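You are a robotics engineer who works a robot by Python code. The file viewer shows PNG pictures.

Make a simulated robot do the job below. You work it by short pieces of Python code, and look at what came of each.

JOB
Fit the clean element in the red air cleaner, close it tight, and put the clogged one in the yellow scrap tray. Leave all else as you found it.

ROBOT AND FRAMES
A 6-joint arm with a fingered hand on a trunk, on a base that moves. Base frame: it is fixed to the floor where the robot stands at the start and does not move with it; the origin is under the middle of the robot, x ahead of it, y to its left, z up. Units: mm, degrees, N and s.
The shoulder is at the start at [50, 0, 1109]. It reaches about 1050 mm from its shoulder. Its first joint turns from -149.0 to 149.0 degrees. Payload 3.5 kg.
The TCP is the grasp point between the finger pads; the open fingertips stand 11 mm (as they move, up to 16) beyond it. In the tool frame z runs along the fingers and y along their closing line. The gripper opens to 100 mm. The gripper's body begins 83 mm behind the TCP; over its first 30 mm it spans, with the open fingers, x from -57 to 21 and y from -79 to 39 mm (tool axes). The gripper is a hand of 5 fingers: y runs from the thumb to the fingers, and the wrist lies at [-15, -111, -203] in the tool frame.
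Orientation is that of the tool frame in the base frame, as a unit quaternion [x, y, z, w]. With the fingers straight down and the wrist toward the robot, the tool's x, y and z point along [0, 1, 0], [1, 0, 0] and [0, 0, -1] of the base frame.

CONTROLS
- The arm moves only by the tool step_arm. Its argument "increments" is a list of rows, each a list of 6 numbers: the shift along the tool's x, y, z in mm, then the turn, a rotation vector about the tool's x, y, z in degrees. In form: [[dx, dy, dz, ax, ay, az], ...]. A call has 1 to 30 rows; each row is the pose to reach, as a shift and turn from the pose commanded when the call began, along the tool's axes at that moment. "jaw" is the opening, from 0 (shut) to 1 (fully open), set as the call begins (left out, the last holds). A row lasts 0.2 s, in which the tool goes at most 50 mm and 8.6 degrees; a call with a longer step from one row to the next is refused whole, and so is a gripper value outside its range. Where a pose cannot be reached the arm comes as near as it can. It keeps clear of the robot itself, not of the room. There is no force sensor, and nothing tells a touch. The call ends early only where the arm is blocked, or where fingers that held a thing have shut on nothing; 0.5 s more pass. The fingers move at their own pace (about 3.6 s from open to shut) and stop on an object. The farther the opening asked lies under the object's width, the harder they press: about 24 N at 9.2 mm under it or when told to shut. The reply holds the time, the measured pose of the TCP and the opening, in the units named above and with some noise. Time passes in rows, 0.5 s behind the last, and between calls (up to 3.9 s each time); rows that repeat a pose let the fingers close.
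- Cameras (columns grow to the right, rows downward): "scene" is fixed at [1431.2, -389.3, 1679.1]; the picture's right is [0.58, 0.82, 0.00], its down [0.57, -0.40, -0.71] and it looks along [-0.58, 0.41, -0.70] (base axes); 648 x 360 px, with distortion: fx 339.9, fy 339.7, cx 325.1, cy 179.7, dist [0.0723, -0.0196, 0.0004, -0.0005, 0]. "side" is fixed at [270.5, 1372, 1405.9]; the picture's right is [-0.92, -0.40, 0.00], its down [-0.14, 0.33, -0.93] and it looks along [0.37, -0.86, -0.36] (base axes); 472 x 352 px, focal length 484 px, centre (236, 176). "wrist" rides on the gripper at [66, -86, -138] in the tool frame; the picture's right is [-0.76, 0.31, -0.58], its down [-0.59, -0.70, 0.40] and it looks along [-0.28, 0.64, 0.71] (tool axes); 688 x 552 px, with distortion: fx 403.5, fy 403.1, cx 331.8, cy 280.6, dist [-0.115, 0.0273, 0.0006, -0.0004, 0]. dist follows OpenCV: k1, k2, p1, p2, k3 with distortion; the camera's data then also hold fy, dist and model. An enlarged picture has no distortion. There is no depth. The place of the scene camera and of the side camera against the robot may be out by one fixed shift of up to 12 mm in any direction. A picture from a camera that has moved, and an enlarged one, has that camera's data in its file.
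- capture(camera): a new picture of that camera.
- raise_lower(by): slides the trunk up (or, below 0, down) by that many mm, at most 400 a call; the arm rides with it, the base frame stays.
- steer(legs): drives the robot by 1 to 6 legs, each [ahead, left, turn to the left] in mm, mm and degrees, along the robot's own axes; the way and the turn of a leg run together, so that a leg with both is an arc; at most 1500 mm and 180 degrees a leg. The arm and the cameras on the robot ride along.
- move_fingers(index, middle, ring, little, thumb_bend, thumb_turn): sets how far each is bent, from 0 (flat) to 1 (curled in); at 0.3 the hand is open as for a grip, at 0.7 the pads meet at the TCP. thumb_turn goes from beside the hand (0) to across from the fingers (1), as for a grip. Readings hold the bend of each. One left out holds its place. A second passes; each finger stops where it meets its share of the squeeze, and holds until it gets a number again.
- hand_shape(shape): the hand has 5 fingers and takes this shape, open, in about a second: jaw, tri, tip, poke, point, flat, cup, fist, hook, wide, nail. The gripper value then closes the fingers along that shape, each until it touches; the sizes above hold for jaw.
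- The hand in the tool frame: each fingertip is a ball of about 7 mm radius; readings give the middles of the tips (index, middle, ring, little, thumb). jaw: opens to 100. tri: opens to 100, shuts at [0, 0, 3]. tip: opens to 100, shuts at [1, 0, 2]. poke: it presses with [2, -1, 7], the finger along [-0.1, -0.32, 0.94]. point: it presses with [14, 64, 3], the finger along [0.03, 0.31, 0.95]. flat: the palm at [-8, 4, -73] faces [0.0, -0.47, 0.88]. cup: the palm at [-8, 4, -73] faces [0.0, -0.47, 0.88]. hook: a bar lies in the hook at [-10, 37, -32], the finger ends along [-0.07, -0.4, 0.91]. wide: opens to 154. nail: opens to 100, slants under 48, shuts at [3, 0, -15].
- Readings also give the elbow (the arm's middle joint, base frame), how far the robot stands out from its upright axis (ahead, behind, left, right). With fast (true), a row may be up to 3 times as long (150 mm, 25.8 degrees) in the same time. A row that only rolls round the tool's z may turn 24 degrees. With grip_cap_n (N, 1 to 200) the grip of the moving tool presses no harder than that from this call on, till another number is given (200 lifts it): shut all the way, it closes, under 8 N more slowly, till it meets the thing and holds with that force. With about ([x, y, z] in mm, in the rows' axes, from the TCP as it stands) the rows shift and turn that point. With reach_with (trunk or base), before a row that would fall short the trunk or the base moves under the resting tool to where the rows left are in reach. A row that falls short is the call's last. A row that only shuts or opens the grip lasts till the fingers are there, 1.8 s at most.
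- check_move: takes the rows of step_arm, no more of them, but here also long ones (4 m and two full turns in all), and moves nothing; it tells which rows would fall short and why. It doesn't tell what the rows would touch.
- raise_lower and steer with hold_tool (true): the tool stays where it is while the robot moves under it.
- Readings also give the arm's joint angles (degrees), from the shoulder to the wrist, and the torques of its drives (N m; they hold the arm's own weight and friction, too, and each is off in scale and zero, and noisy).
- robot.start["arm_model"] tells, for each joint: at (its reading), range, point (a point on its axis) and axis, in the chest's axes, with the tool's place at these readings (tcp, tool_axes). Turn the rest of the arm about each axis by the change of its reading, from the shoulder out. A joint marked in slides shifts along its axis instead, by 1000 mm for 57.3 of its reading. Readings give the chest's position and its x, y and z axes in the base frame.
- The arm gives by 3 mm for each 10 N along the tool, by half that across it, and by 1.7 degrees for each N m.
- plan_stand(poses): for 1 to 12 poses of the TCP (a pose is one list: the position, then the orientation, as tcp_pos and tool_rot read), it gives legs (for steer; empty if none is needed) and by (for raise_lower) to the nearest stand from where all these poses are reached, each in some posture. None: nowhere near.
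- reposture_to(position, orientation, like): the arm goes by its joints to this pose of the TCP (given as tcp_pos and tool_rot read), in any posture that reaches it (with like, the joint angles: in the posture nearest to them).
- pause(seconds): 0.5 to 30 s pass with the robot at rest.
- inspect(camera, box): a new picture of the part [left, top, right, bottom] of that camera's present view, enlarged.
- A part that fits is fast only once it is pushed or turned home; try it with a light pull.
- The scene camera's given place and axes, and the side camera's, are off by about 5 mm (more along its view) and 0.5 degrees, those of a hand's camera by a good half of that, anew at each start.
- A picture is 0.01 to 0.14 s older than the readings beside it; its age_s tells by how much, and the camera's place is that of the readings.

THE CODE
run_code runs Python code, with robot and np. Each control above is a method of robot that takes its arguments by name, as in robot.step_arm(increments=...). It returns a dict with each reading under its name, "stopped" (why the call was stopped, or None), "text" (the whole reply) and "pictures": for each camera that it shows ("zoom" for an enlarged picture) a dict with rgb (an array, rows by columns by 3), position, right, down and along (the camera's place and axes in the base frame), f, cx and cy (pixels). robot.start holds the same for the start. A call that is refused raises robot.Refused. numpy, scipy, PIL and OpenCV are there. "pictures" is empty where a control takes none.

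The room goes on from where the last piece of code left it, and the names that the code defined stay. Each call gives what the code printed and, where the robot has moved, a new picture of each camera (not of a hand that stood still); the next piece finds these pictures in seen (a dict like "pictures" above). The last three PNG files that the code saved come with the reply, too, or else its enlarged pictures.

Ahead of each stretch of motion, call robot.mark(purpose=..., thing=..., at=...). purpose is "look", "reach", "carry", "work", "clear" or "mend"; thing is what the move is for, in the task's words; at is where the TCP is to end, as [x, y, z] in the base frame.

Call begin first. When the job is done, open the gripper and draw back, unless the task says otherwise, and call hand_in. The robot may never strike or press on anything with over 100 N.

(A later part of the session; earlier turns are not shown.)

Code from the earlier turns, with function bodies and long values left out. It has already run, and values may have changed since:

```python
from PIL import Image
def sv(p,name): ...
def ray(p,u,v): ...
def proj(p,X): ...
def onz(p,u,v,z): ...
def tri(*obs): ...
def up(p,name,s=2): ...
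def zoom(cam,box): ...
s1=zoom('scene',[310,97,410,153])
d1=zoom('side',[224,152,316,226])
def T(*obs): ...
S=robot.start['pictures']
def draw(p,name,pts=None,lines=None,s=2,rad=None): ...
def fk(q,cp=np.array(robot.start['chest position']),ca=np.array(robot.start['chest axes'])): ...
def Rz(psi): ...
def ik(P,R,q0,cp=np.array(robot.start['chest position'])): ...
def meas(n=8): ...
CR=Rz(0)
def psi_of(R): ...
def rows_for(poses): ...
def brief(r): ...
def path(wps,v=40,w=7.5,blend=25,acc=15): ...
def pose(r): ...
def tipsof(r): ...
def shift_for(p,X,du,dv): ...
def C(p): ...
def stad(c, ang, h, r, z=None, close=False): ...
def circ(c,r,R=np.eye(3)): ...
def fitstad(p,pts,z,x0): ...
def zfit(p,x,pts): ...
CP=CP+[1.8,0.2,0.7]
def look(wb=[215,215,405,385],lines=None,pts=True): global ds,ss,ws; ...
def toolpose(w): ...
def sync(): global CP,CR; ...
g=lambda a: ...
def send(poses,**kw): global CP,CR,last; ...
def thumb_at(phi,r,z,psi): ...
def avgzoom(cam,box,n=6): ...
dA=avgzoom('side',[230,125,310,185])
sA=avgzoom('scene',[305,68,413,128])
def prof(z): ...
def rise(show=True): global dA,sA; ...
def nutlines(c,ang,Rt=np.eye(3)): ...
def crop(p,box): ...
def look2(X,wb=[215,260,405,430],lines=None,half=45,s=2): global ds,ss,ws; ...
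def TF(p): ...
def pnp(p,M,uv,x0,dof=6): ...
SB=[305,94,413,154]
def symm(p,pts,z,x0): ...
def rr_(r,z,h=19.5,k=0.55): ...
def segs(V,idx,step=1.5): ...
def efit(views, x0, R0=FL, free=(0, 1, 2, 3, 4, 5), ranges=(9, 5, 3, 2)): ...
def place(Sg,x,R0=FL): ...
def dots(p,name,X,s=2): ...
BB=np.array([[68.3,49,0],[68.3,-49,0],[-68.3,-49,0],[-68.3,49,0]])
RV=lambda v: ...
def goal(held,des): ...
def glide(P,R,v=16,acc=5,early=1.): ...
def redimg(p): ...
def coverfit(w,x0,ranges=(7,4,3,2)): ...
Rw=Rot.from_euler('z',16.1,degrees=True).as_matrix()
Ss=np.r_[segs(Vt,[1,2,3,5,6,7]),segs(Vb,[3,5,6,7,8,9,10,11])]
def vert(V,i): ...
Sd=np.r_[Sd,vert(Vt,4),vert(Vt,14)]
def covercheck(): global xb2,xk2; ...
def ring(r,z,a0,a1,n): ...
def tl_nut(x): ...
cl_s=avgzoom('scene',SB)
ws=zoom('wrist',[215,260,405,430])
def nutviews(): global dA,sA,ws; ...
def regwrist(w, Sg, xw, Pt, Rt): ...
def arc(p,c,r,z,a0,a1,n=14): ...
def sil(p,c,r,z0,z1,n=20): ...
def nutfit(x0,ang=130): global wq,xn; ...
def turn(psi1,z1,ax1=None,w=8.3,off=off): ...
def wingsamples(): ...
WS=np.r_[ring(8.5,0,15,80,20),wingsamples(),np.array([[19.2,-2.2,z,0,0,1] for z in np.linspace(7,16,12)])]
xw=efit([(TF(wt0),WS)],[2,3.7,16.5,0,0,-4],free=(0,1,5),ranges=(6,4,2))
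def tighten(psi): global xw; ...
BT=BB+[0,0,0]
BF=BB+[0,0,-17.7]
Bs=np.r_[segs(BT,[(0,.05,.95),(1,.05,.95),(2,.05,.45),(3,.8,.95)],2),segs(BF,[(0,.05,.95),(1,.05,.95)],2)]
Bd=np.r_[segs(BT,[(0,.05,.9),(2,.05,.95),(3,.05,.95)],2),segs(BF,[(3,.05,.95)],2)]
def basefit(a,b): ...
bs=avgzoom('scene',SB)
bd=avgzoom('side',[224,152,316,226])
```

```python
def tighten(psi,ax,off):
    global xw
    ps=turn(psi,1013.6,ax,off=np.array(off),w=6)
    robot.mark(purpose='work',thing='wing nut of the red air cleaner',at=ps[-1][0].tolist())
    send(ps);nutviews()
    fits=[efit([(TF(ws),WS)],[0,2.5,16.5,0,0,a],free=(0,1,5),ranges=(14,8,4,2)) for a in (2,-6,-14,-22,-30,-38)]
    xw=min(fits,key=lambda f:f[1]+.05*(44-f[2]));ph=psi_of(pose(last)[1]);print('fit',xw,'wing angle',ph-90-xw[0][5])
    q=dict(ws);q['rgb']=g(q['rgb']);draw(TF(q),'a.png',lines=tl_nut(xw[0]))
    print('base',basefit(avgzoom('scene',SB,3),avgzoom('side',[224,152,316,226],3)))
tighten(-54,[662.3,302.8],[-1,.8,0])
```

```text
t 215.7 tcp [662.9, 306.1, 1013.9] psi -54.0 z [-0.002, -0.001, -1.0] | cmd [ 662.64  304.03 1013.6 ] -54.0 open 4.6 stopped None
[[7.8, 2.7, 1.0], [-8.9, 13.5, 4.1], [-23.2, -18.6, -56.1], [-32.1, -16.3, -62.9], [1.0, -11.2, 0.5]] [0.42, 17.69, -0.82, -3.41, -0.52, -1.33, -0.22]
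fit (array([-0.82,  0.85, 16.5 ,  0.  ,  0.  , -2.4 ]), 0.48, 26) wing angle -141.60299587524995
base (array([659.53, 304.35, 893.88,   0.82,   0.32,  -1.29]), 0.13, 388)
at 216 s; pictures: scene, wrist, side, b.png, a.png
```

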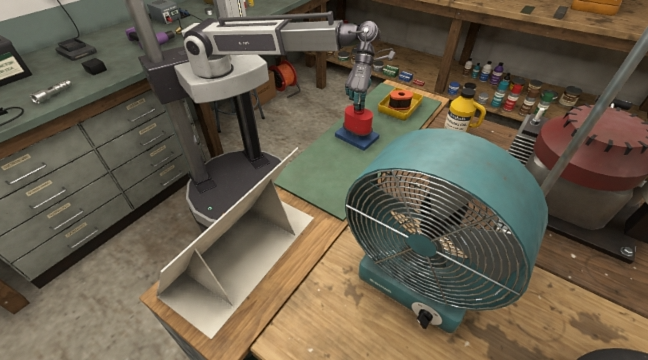

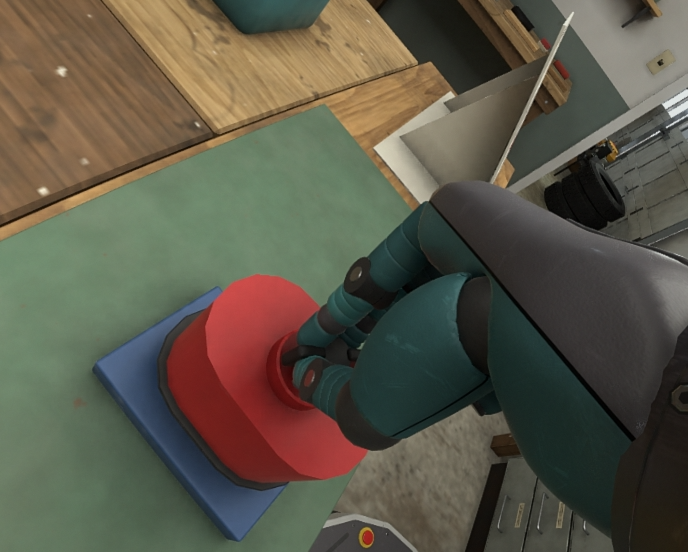

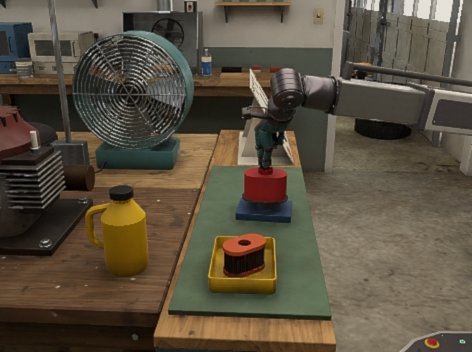

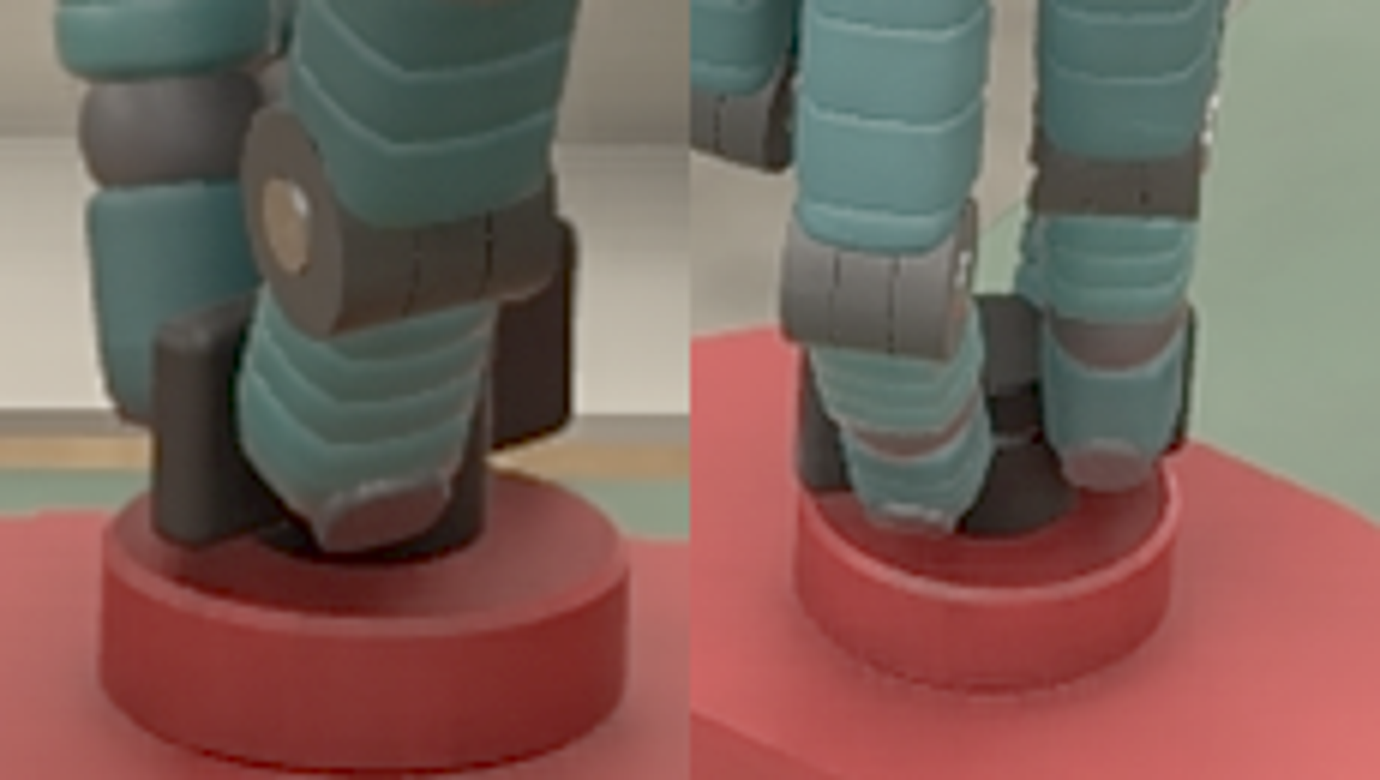

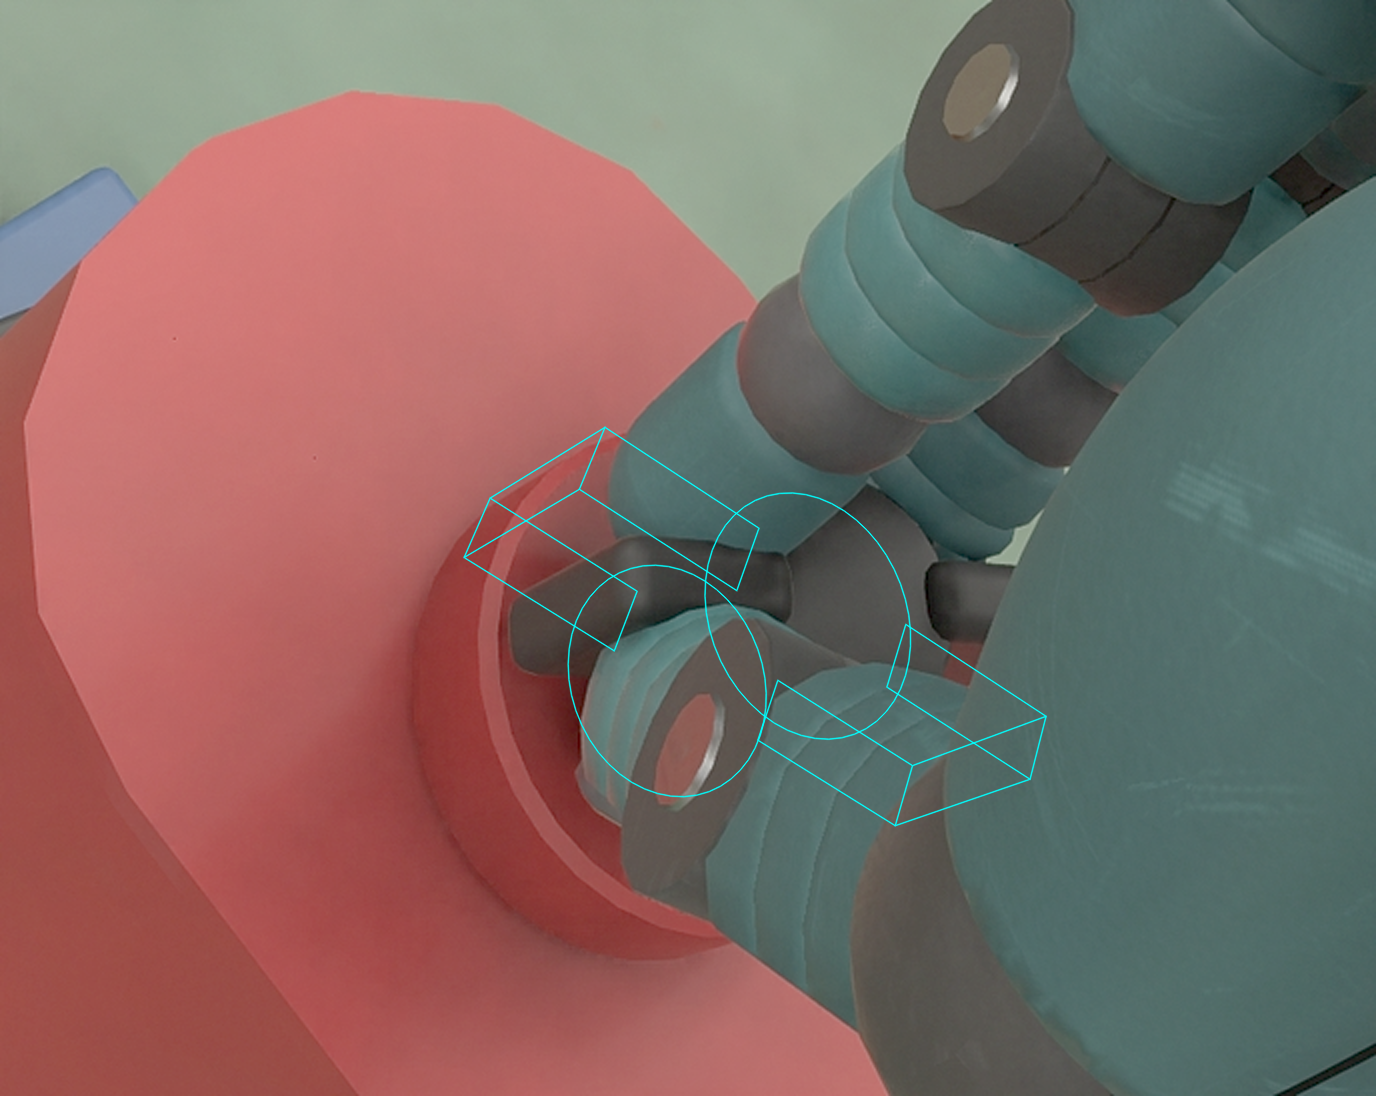

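```python
dT2,sT2,wT2=dA,sA,ws
tighten(-68,[661.3,302.4],[-2.0,.5,0])
Image.fromarray(g(np.concatenate([wT2['rgb'],ws['rgb']],1))).save('a.png')
Image.fromarray(g(np.concatenate([dT2['rgb'][165:295,150:265],dA['rgb'][165:295,150:265]],1))).resize((1380,780),Image.BICUBIC).save('c.png')
```

```text
t 217.0 tcp [662.7, 302.7, 1014.1] psi -67.7 z [0.0, 0.0, -1.0] | cmd [ 662.97  303.61 1013.6 ] -68.0 open 4.5 stopped None
[[7.9, 1.8, 1.1], [-7.8, 13.5, 4.4], [-23.2, -18.6, -56.1], [-32.1, -16.3, -62.9], [-0.6, -10.9, 0.8]] [0.17, 18.63, -0.88, 4.26, -0.82, -0.19, 0.07]
fit (array([ -2.69,   3.13,  16.5 ,   0.  ,   0.  , -37.45]), 0.22, 28) wing angle -120.29038497313866
base (array([657.54, 302.33, 893.94,   0.74,   0.29,  -2.9 ]), 0.16, 389)
at 217 s; pictures: scene, wrist, side, b.png, a.png, c.png
```

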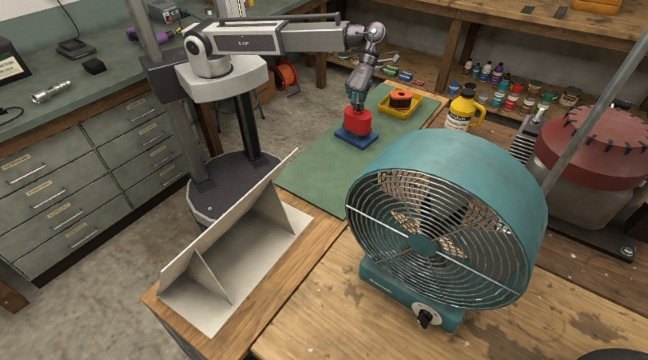

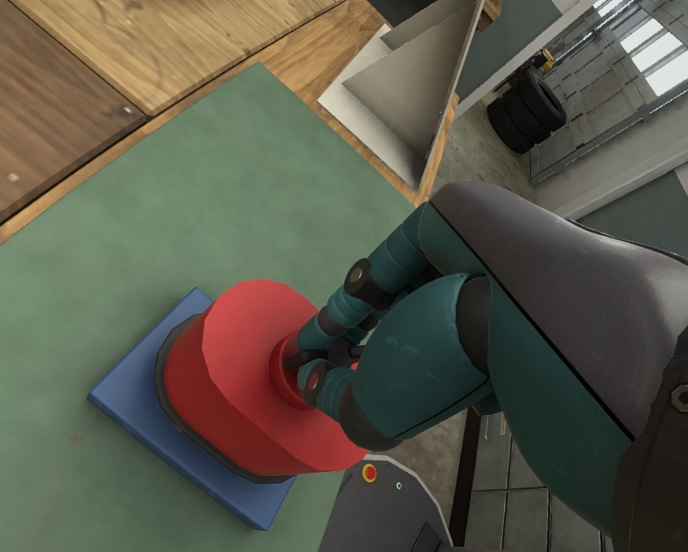

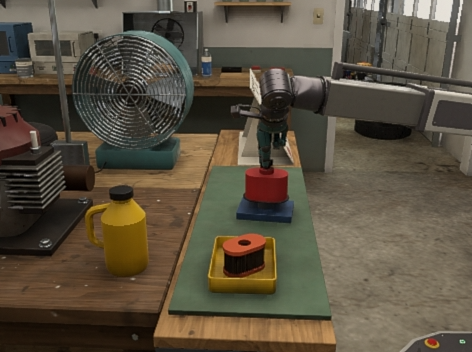

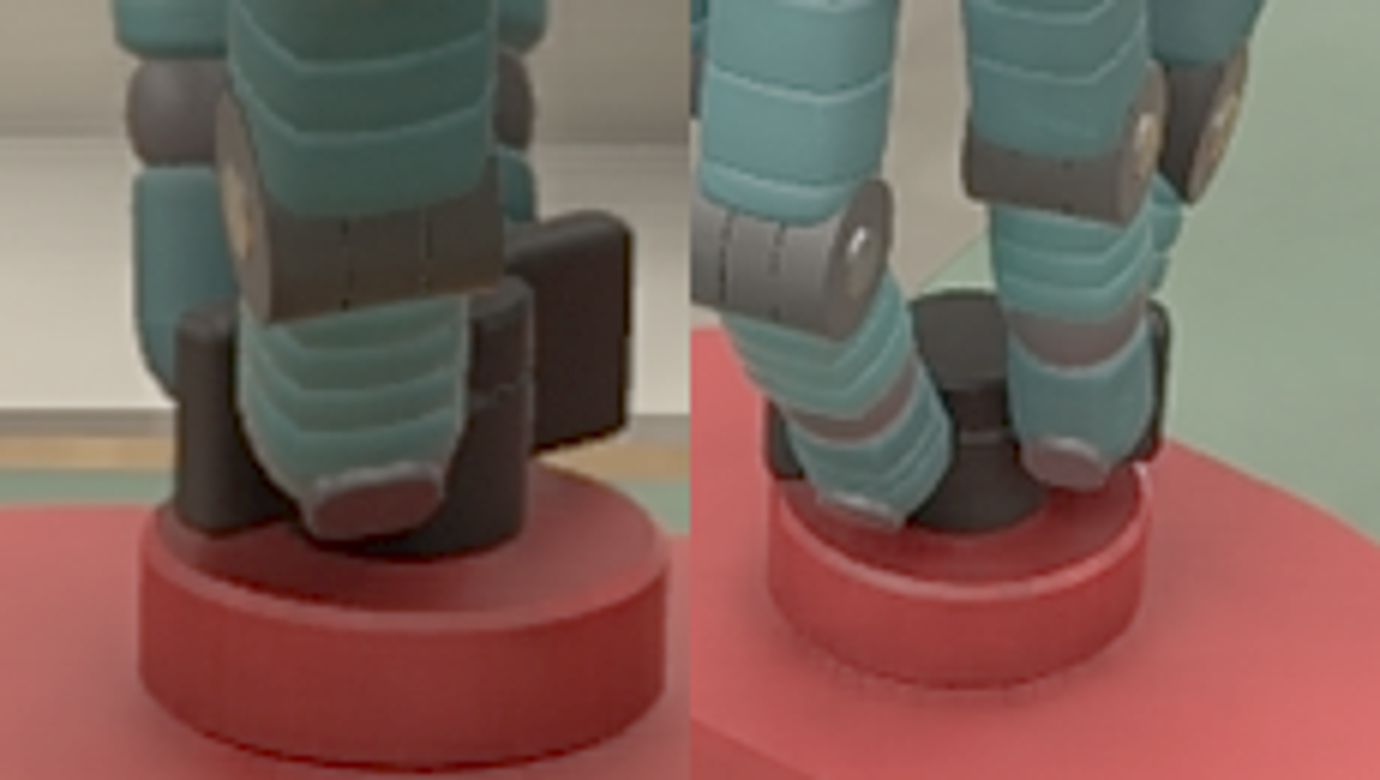

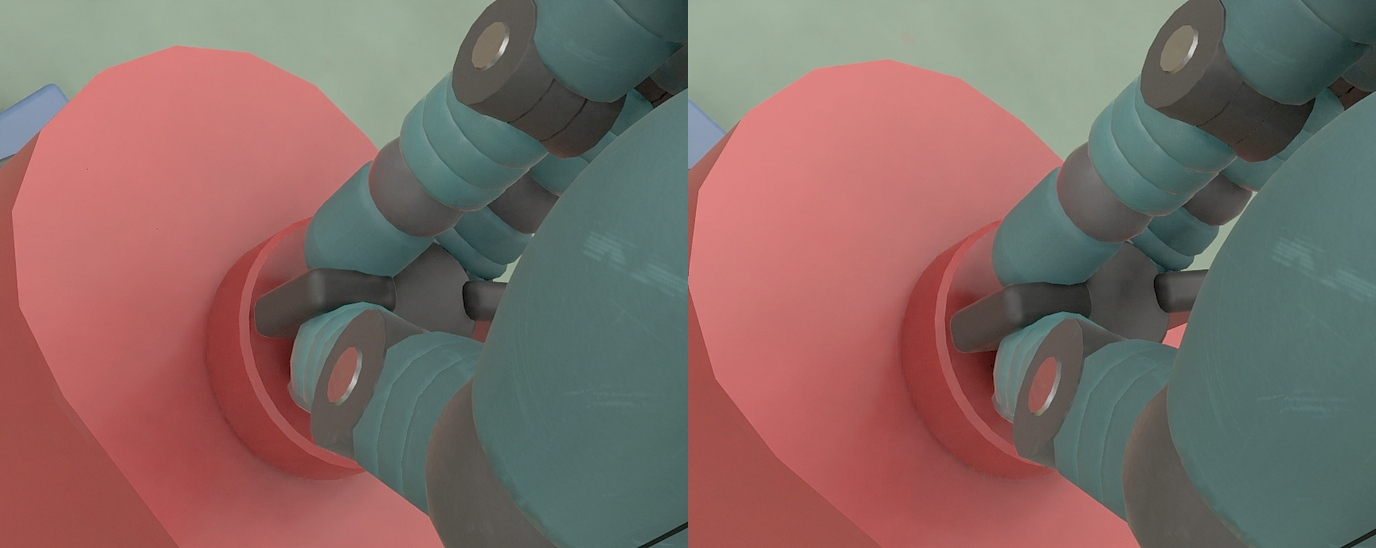

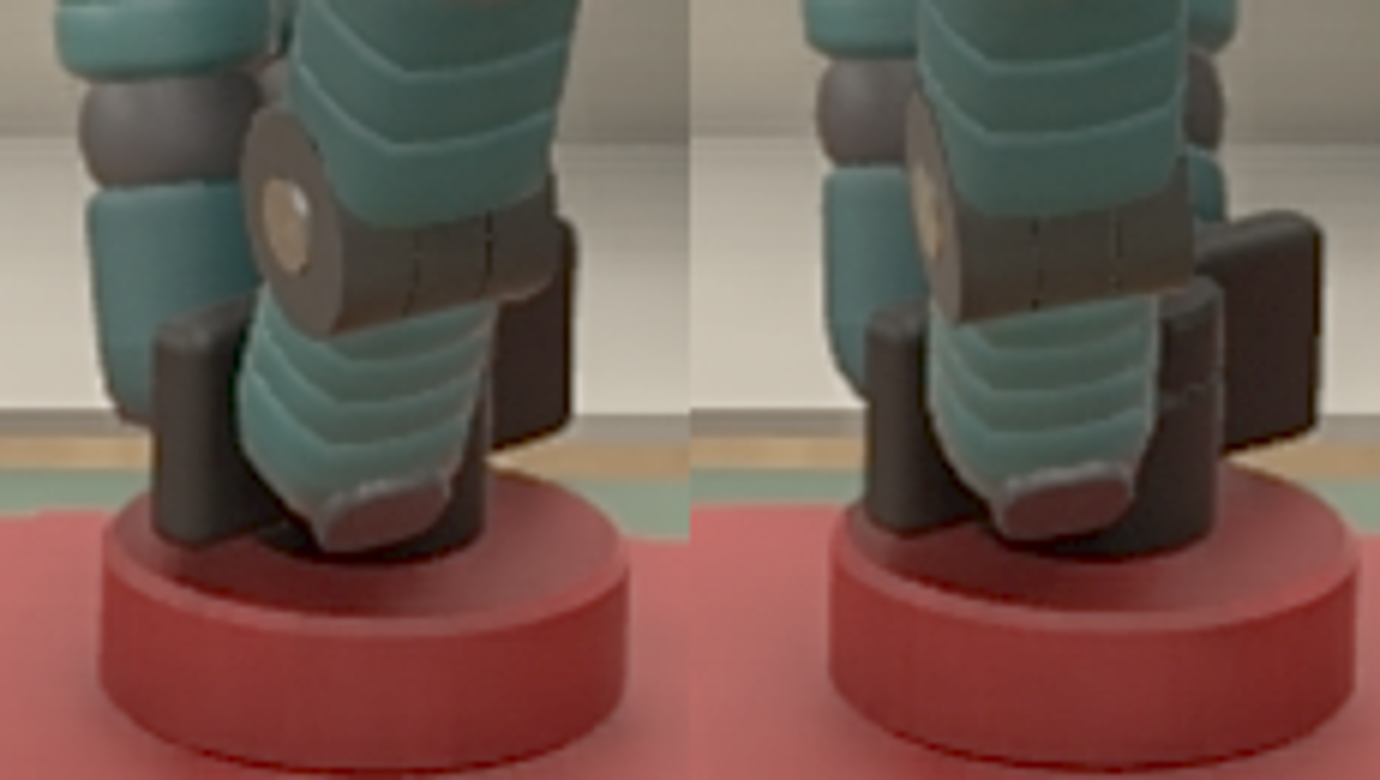

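```python
print(CP, psi_of(CR))
print(last['text'][:1500])
```

```text
[ 662.97  303.61 1013.6 ] -68.0
t: 217.0
tcp_pos: [662.7, 302.7, 1014.1]
tool_rot: [0.981, 0.193, 0.0, 0.0]
opening: 4.5
shape: tri
bend: [0.72, 0.64, 1.0, 1.0, 0.65, 1.0]
fingertips: [[7.9, 1.8, 1.1], [-7.8, 13.5, 4.4], [-23.2, -18.6, -56.1], [-32.1, -16.3, -62.9], [-0.6, -10.9, 0.8]]
joint angles: [-35.6, 99.0, 0.0, 12.2, -37.4, -105.1, 95.2]
joint torques: [0.17, 18.63, -0.88, 4.26, -0.82, -0.19, 0.07]
elbow: [527.8, 339.2, 1202.1]
joints allow a turn about the tool's z of: [10.0, -150.0]
trunk travel left (down, up): [-604.0, 106.0]
robot x, y, heading: [4.9, -0.3, -0.1]
stands out: [704.0, 310.0, 464.0, 310.0]
chest position: [-1.6, 2.0, 1108.4]
chest axes: [[1.0, 0.0, 0.0004], [0.0, 1.0, -0.0015], [-0.0004, 0.0015, 1.0]]
at 217 s; pictures: none, as the robot has not moved
```

```python
robot.mark(purpose='clear', thing='wing nut of the red air cleaner', at=[590,230,1130])
send([(CP,CR)],jaw=0.5)
print(last['opening'], last['fingertips'])
if last['opening']>35:
    send(path([[CP[0],CP[1],1080,-66],[590,230,1130,-30]]),jaw=1)
print(last['text'])
```

```text
t 218.9 tcp [662.0, 303.4, 1014.2] psi -68.1 z [0.001, -0.004, -1.0] | cmd [ 662.97  303.61 1013.6 ] -68.0 open 51.6 stopped None
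51.6 [[9.6, 32.8, 4.5], [-9.0, 32.0, 3.7], [-24.2, -16.6, -40.8], [-32.1, -15.6, -49.3], [-0.2, -32.9, 2.6]]
t 221.7 tcp [590.1, 229.9, 1129.8] psi -30.2 z [0.003, -0.001, -1.0] | cmd [ 590.  230. 1130.] -30.0 open 99.9 stopped None
t: 221.7
tcp_pos: [590.1, 229.9, 1129.8]
tool_rot: [0.867, 0.499, 0.001, 0.001]
opening: 99.9
shape: tri
bend: [0.3, 0.3, 0.93, 0.96, 0.27, 0.98]
fingertips: [[8.9, 54.8, -0.1], [-7.8, 55.8, 3.8], [-24.0, -15.5, -40.8], [-33.1, -15.9, -48.9], [-0.3, -57.8, 3.1]]
joint angles: [-31.7, 113.5, 0.0, 4.6, -32.2, -93.4, 54.2]
joint torques: [-0.01, 13.24, -0.63, 11.51, -0.45, 0.49, -0.05]
elbow: [410.1, 220.0, 1295.6]
joints allow a turn about the tool's z of: [40.0, -100.0]
trunk travel left (down, up): [-604.0, 106.0]
robot x, y, heading: [4.9, -0.3, -0.1]
stands out: [653.0, 310.0, 358.0, 310.0]
chest position: [-2.0, 1.7, 1108.5]
chest axes: [[1.0, 0.0, 0.0008], [0.0, 1.0, -0.0012], [-0.0008, 0.0012, 1.0]]
at 222 s; pictures: scene, wrist, side
```

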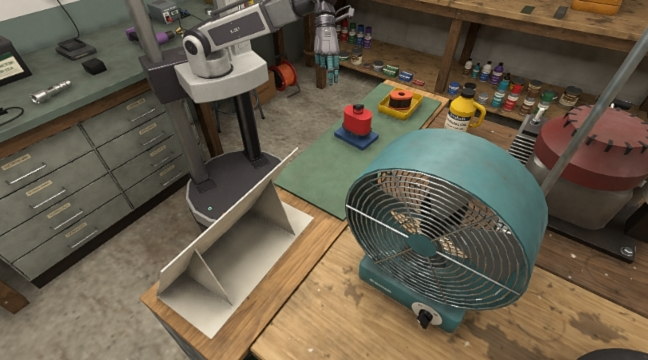

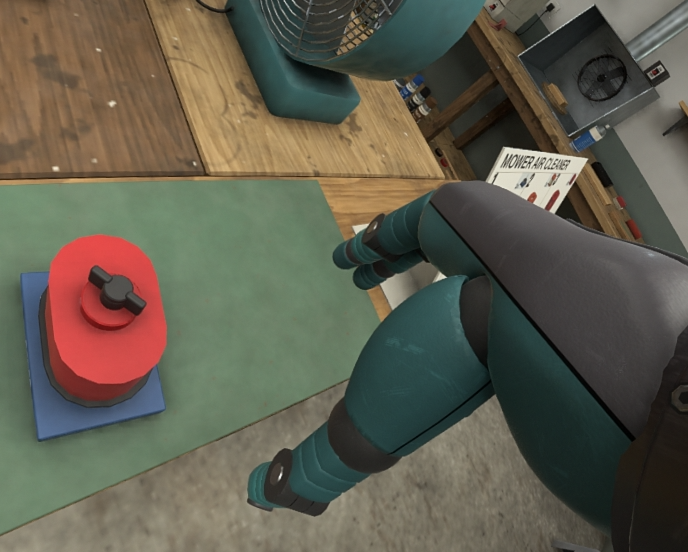

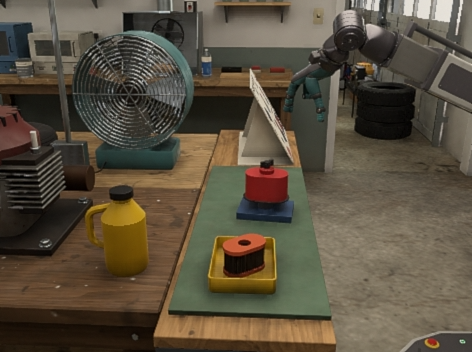

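```python
from PIL import Image
a=avgzoom('scene',SB); b=avgzoom('side',[224,152,316,226])
def im(p): 
    return np.clip(np.asarray(p['rgb']),0,255).astype(np.uint8)
def side_by(p,q,name):
    A=Image.fromarray(im(p));B=Image.fromarray(im(q))
    h=520
    A=A.resize((int(A.width*h/A.height),h));B=B.resize((int(B.width*h/B.height),h))
    C=Image.new('RGB',(A.width+B.width,h));C.paste(A,(0,0));C.paste(B,(A.width,0));C.save(name)
try: print(basefit(a,b))
except Exception as e: print('fit',e)
side_by(s1,a,'c1.png');side_by(d1,b,'c2.png')
side_by(S['scene'],seen['scene'],'c3.png')
```

```text
(array([657.35, 302.3 , 893.97,   0.82,   0.27,  -3.07]), 0.17, 397)
at 222 s; pictures: c1.png, c2.png, c3.png
```

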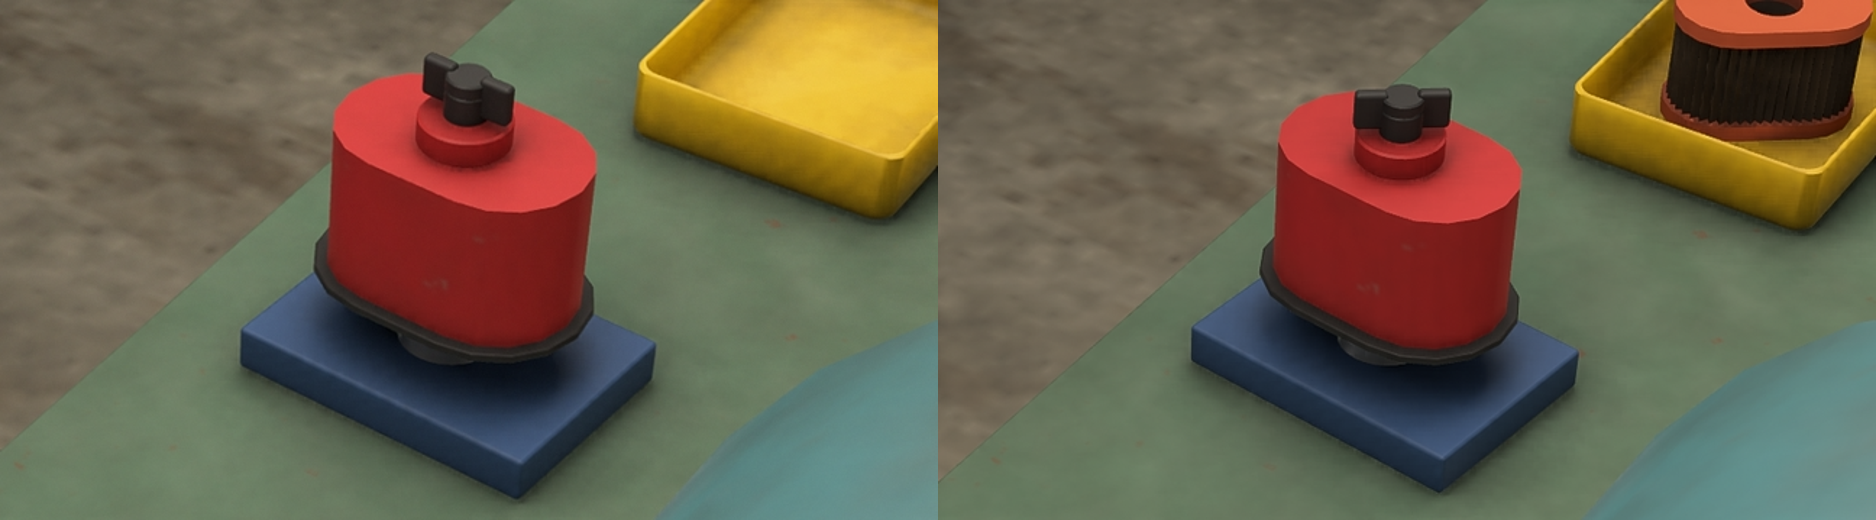

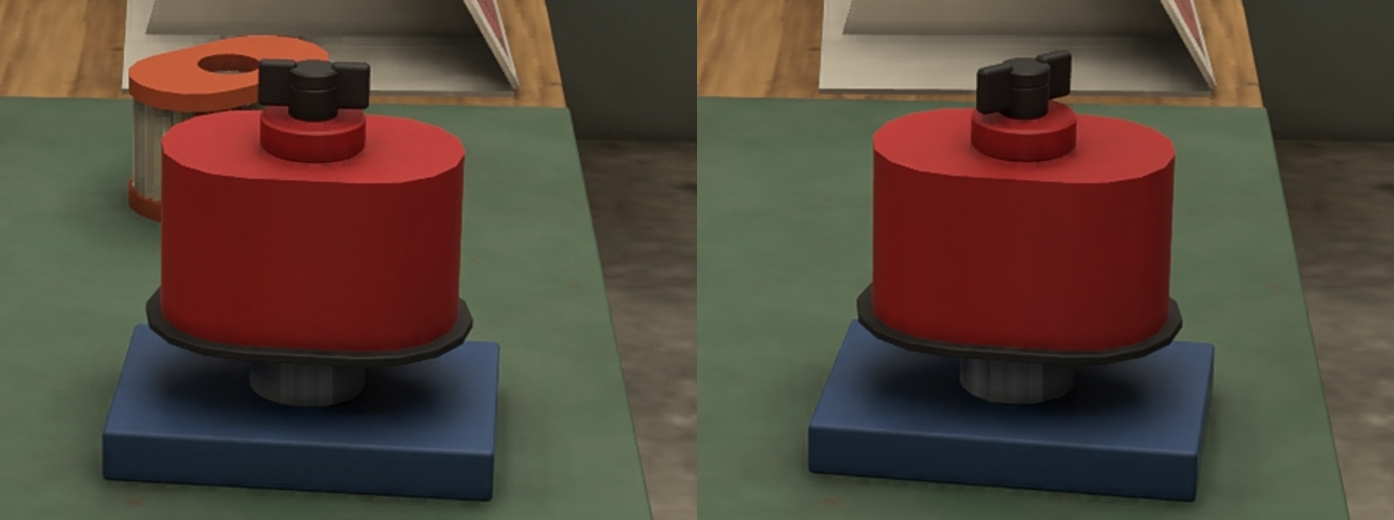

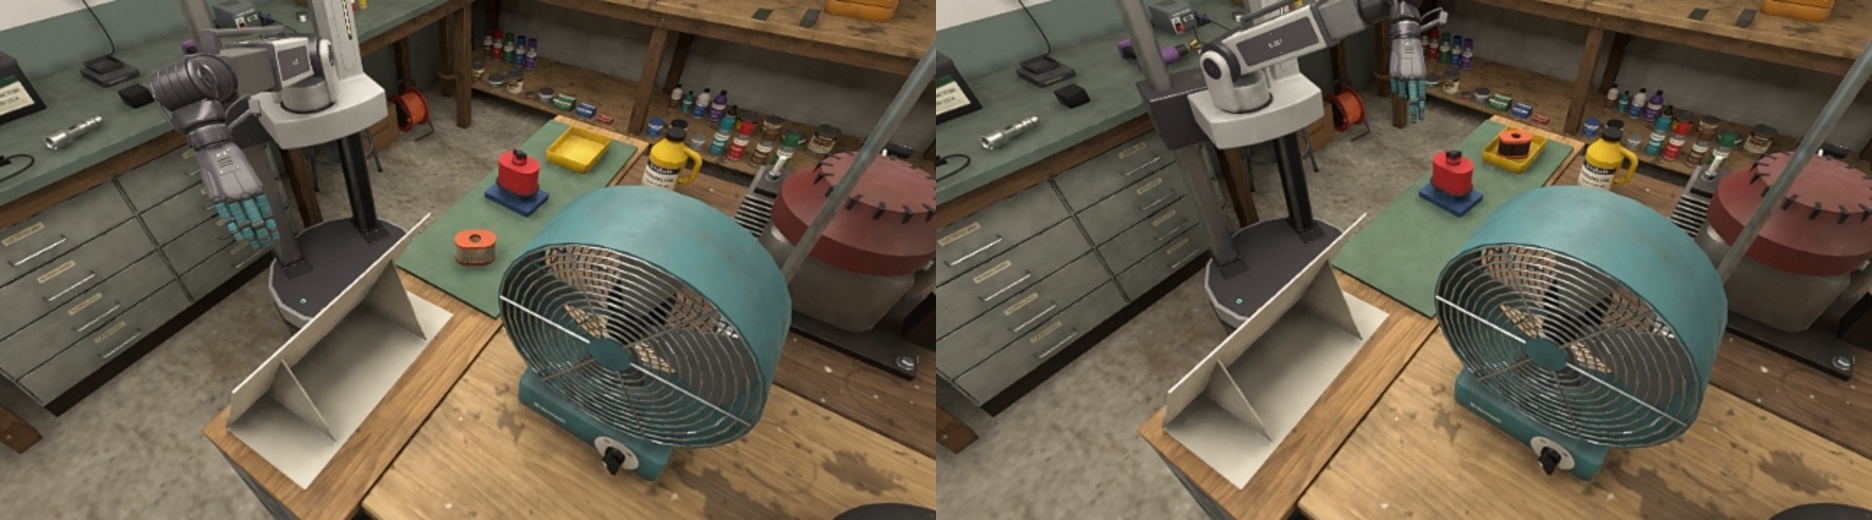

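```python
w=robot.inspect(camera='wrist',box=[0,215,240,455])['pictures']['zoom']
t=robot.inspect(camera='side',box=[195,220,295,305])['pictures']['zoom']
side_by(w,t,'c4.png')
side_by(S['side'],seen['side'],'c5.png')
```

```text
at 222 s; pictures: c4.png, c5.png
```

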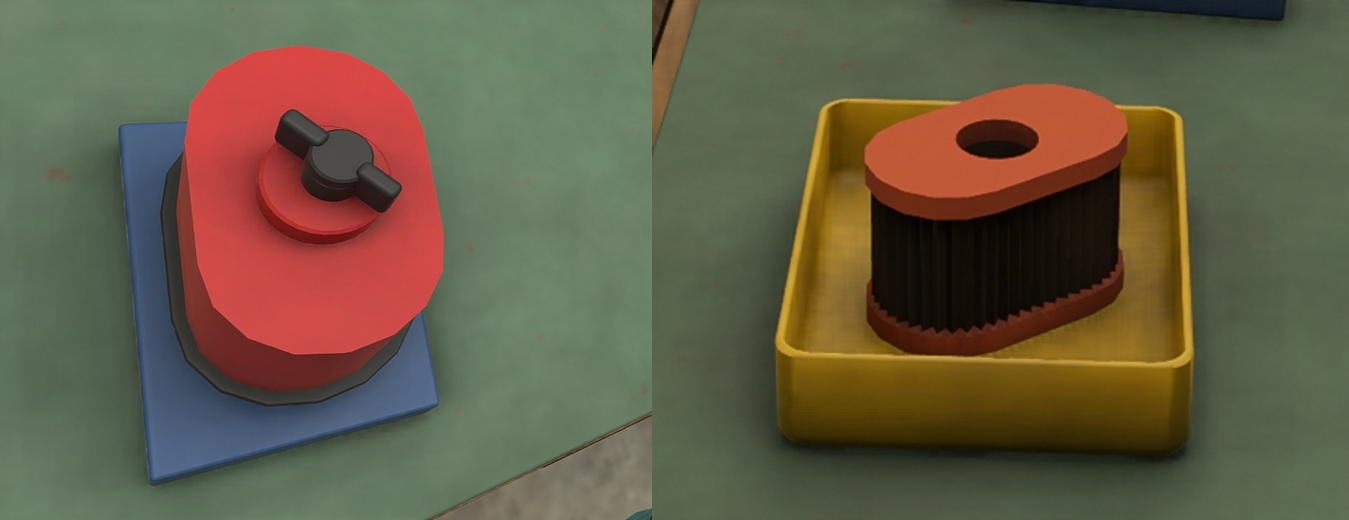

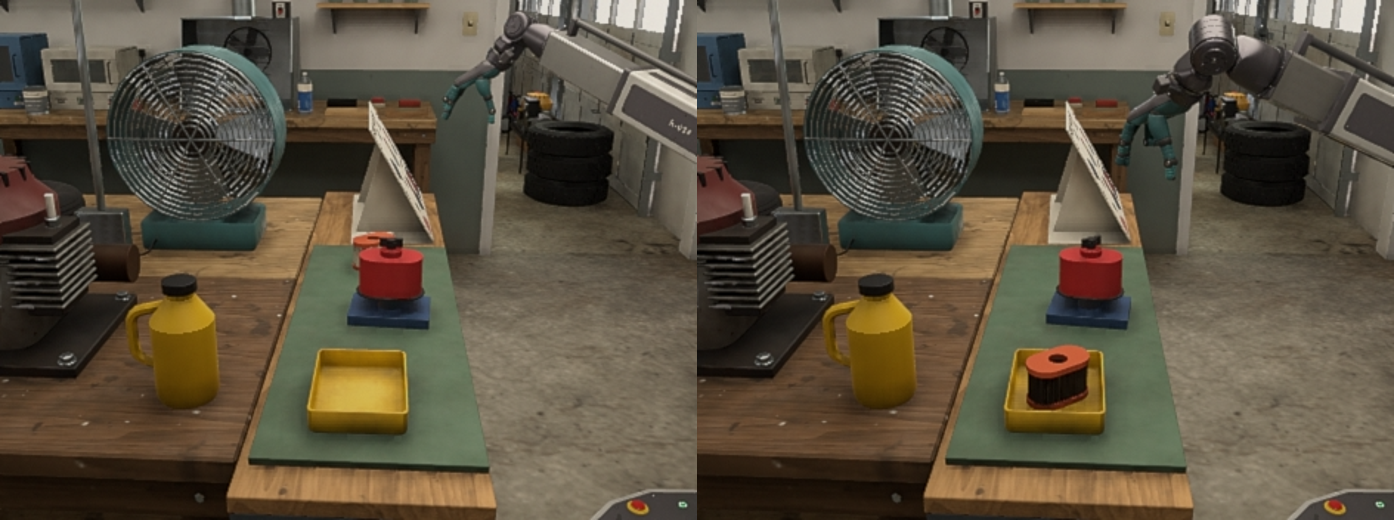

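Request:
hand_in()

```text
Handed in.
```

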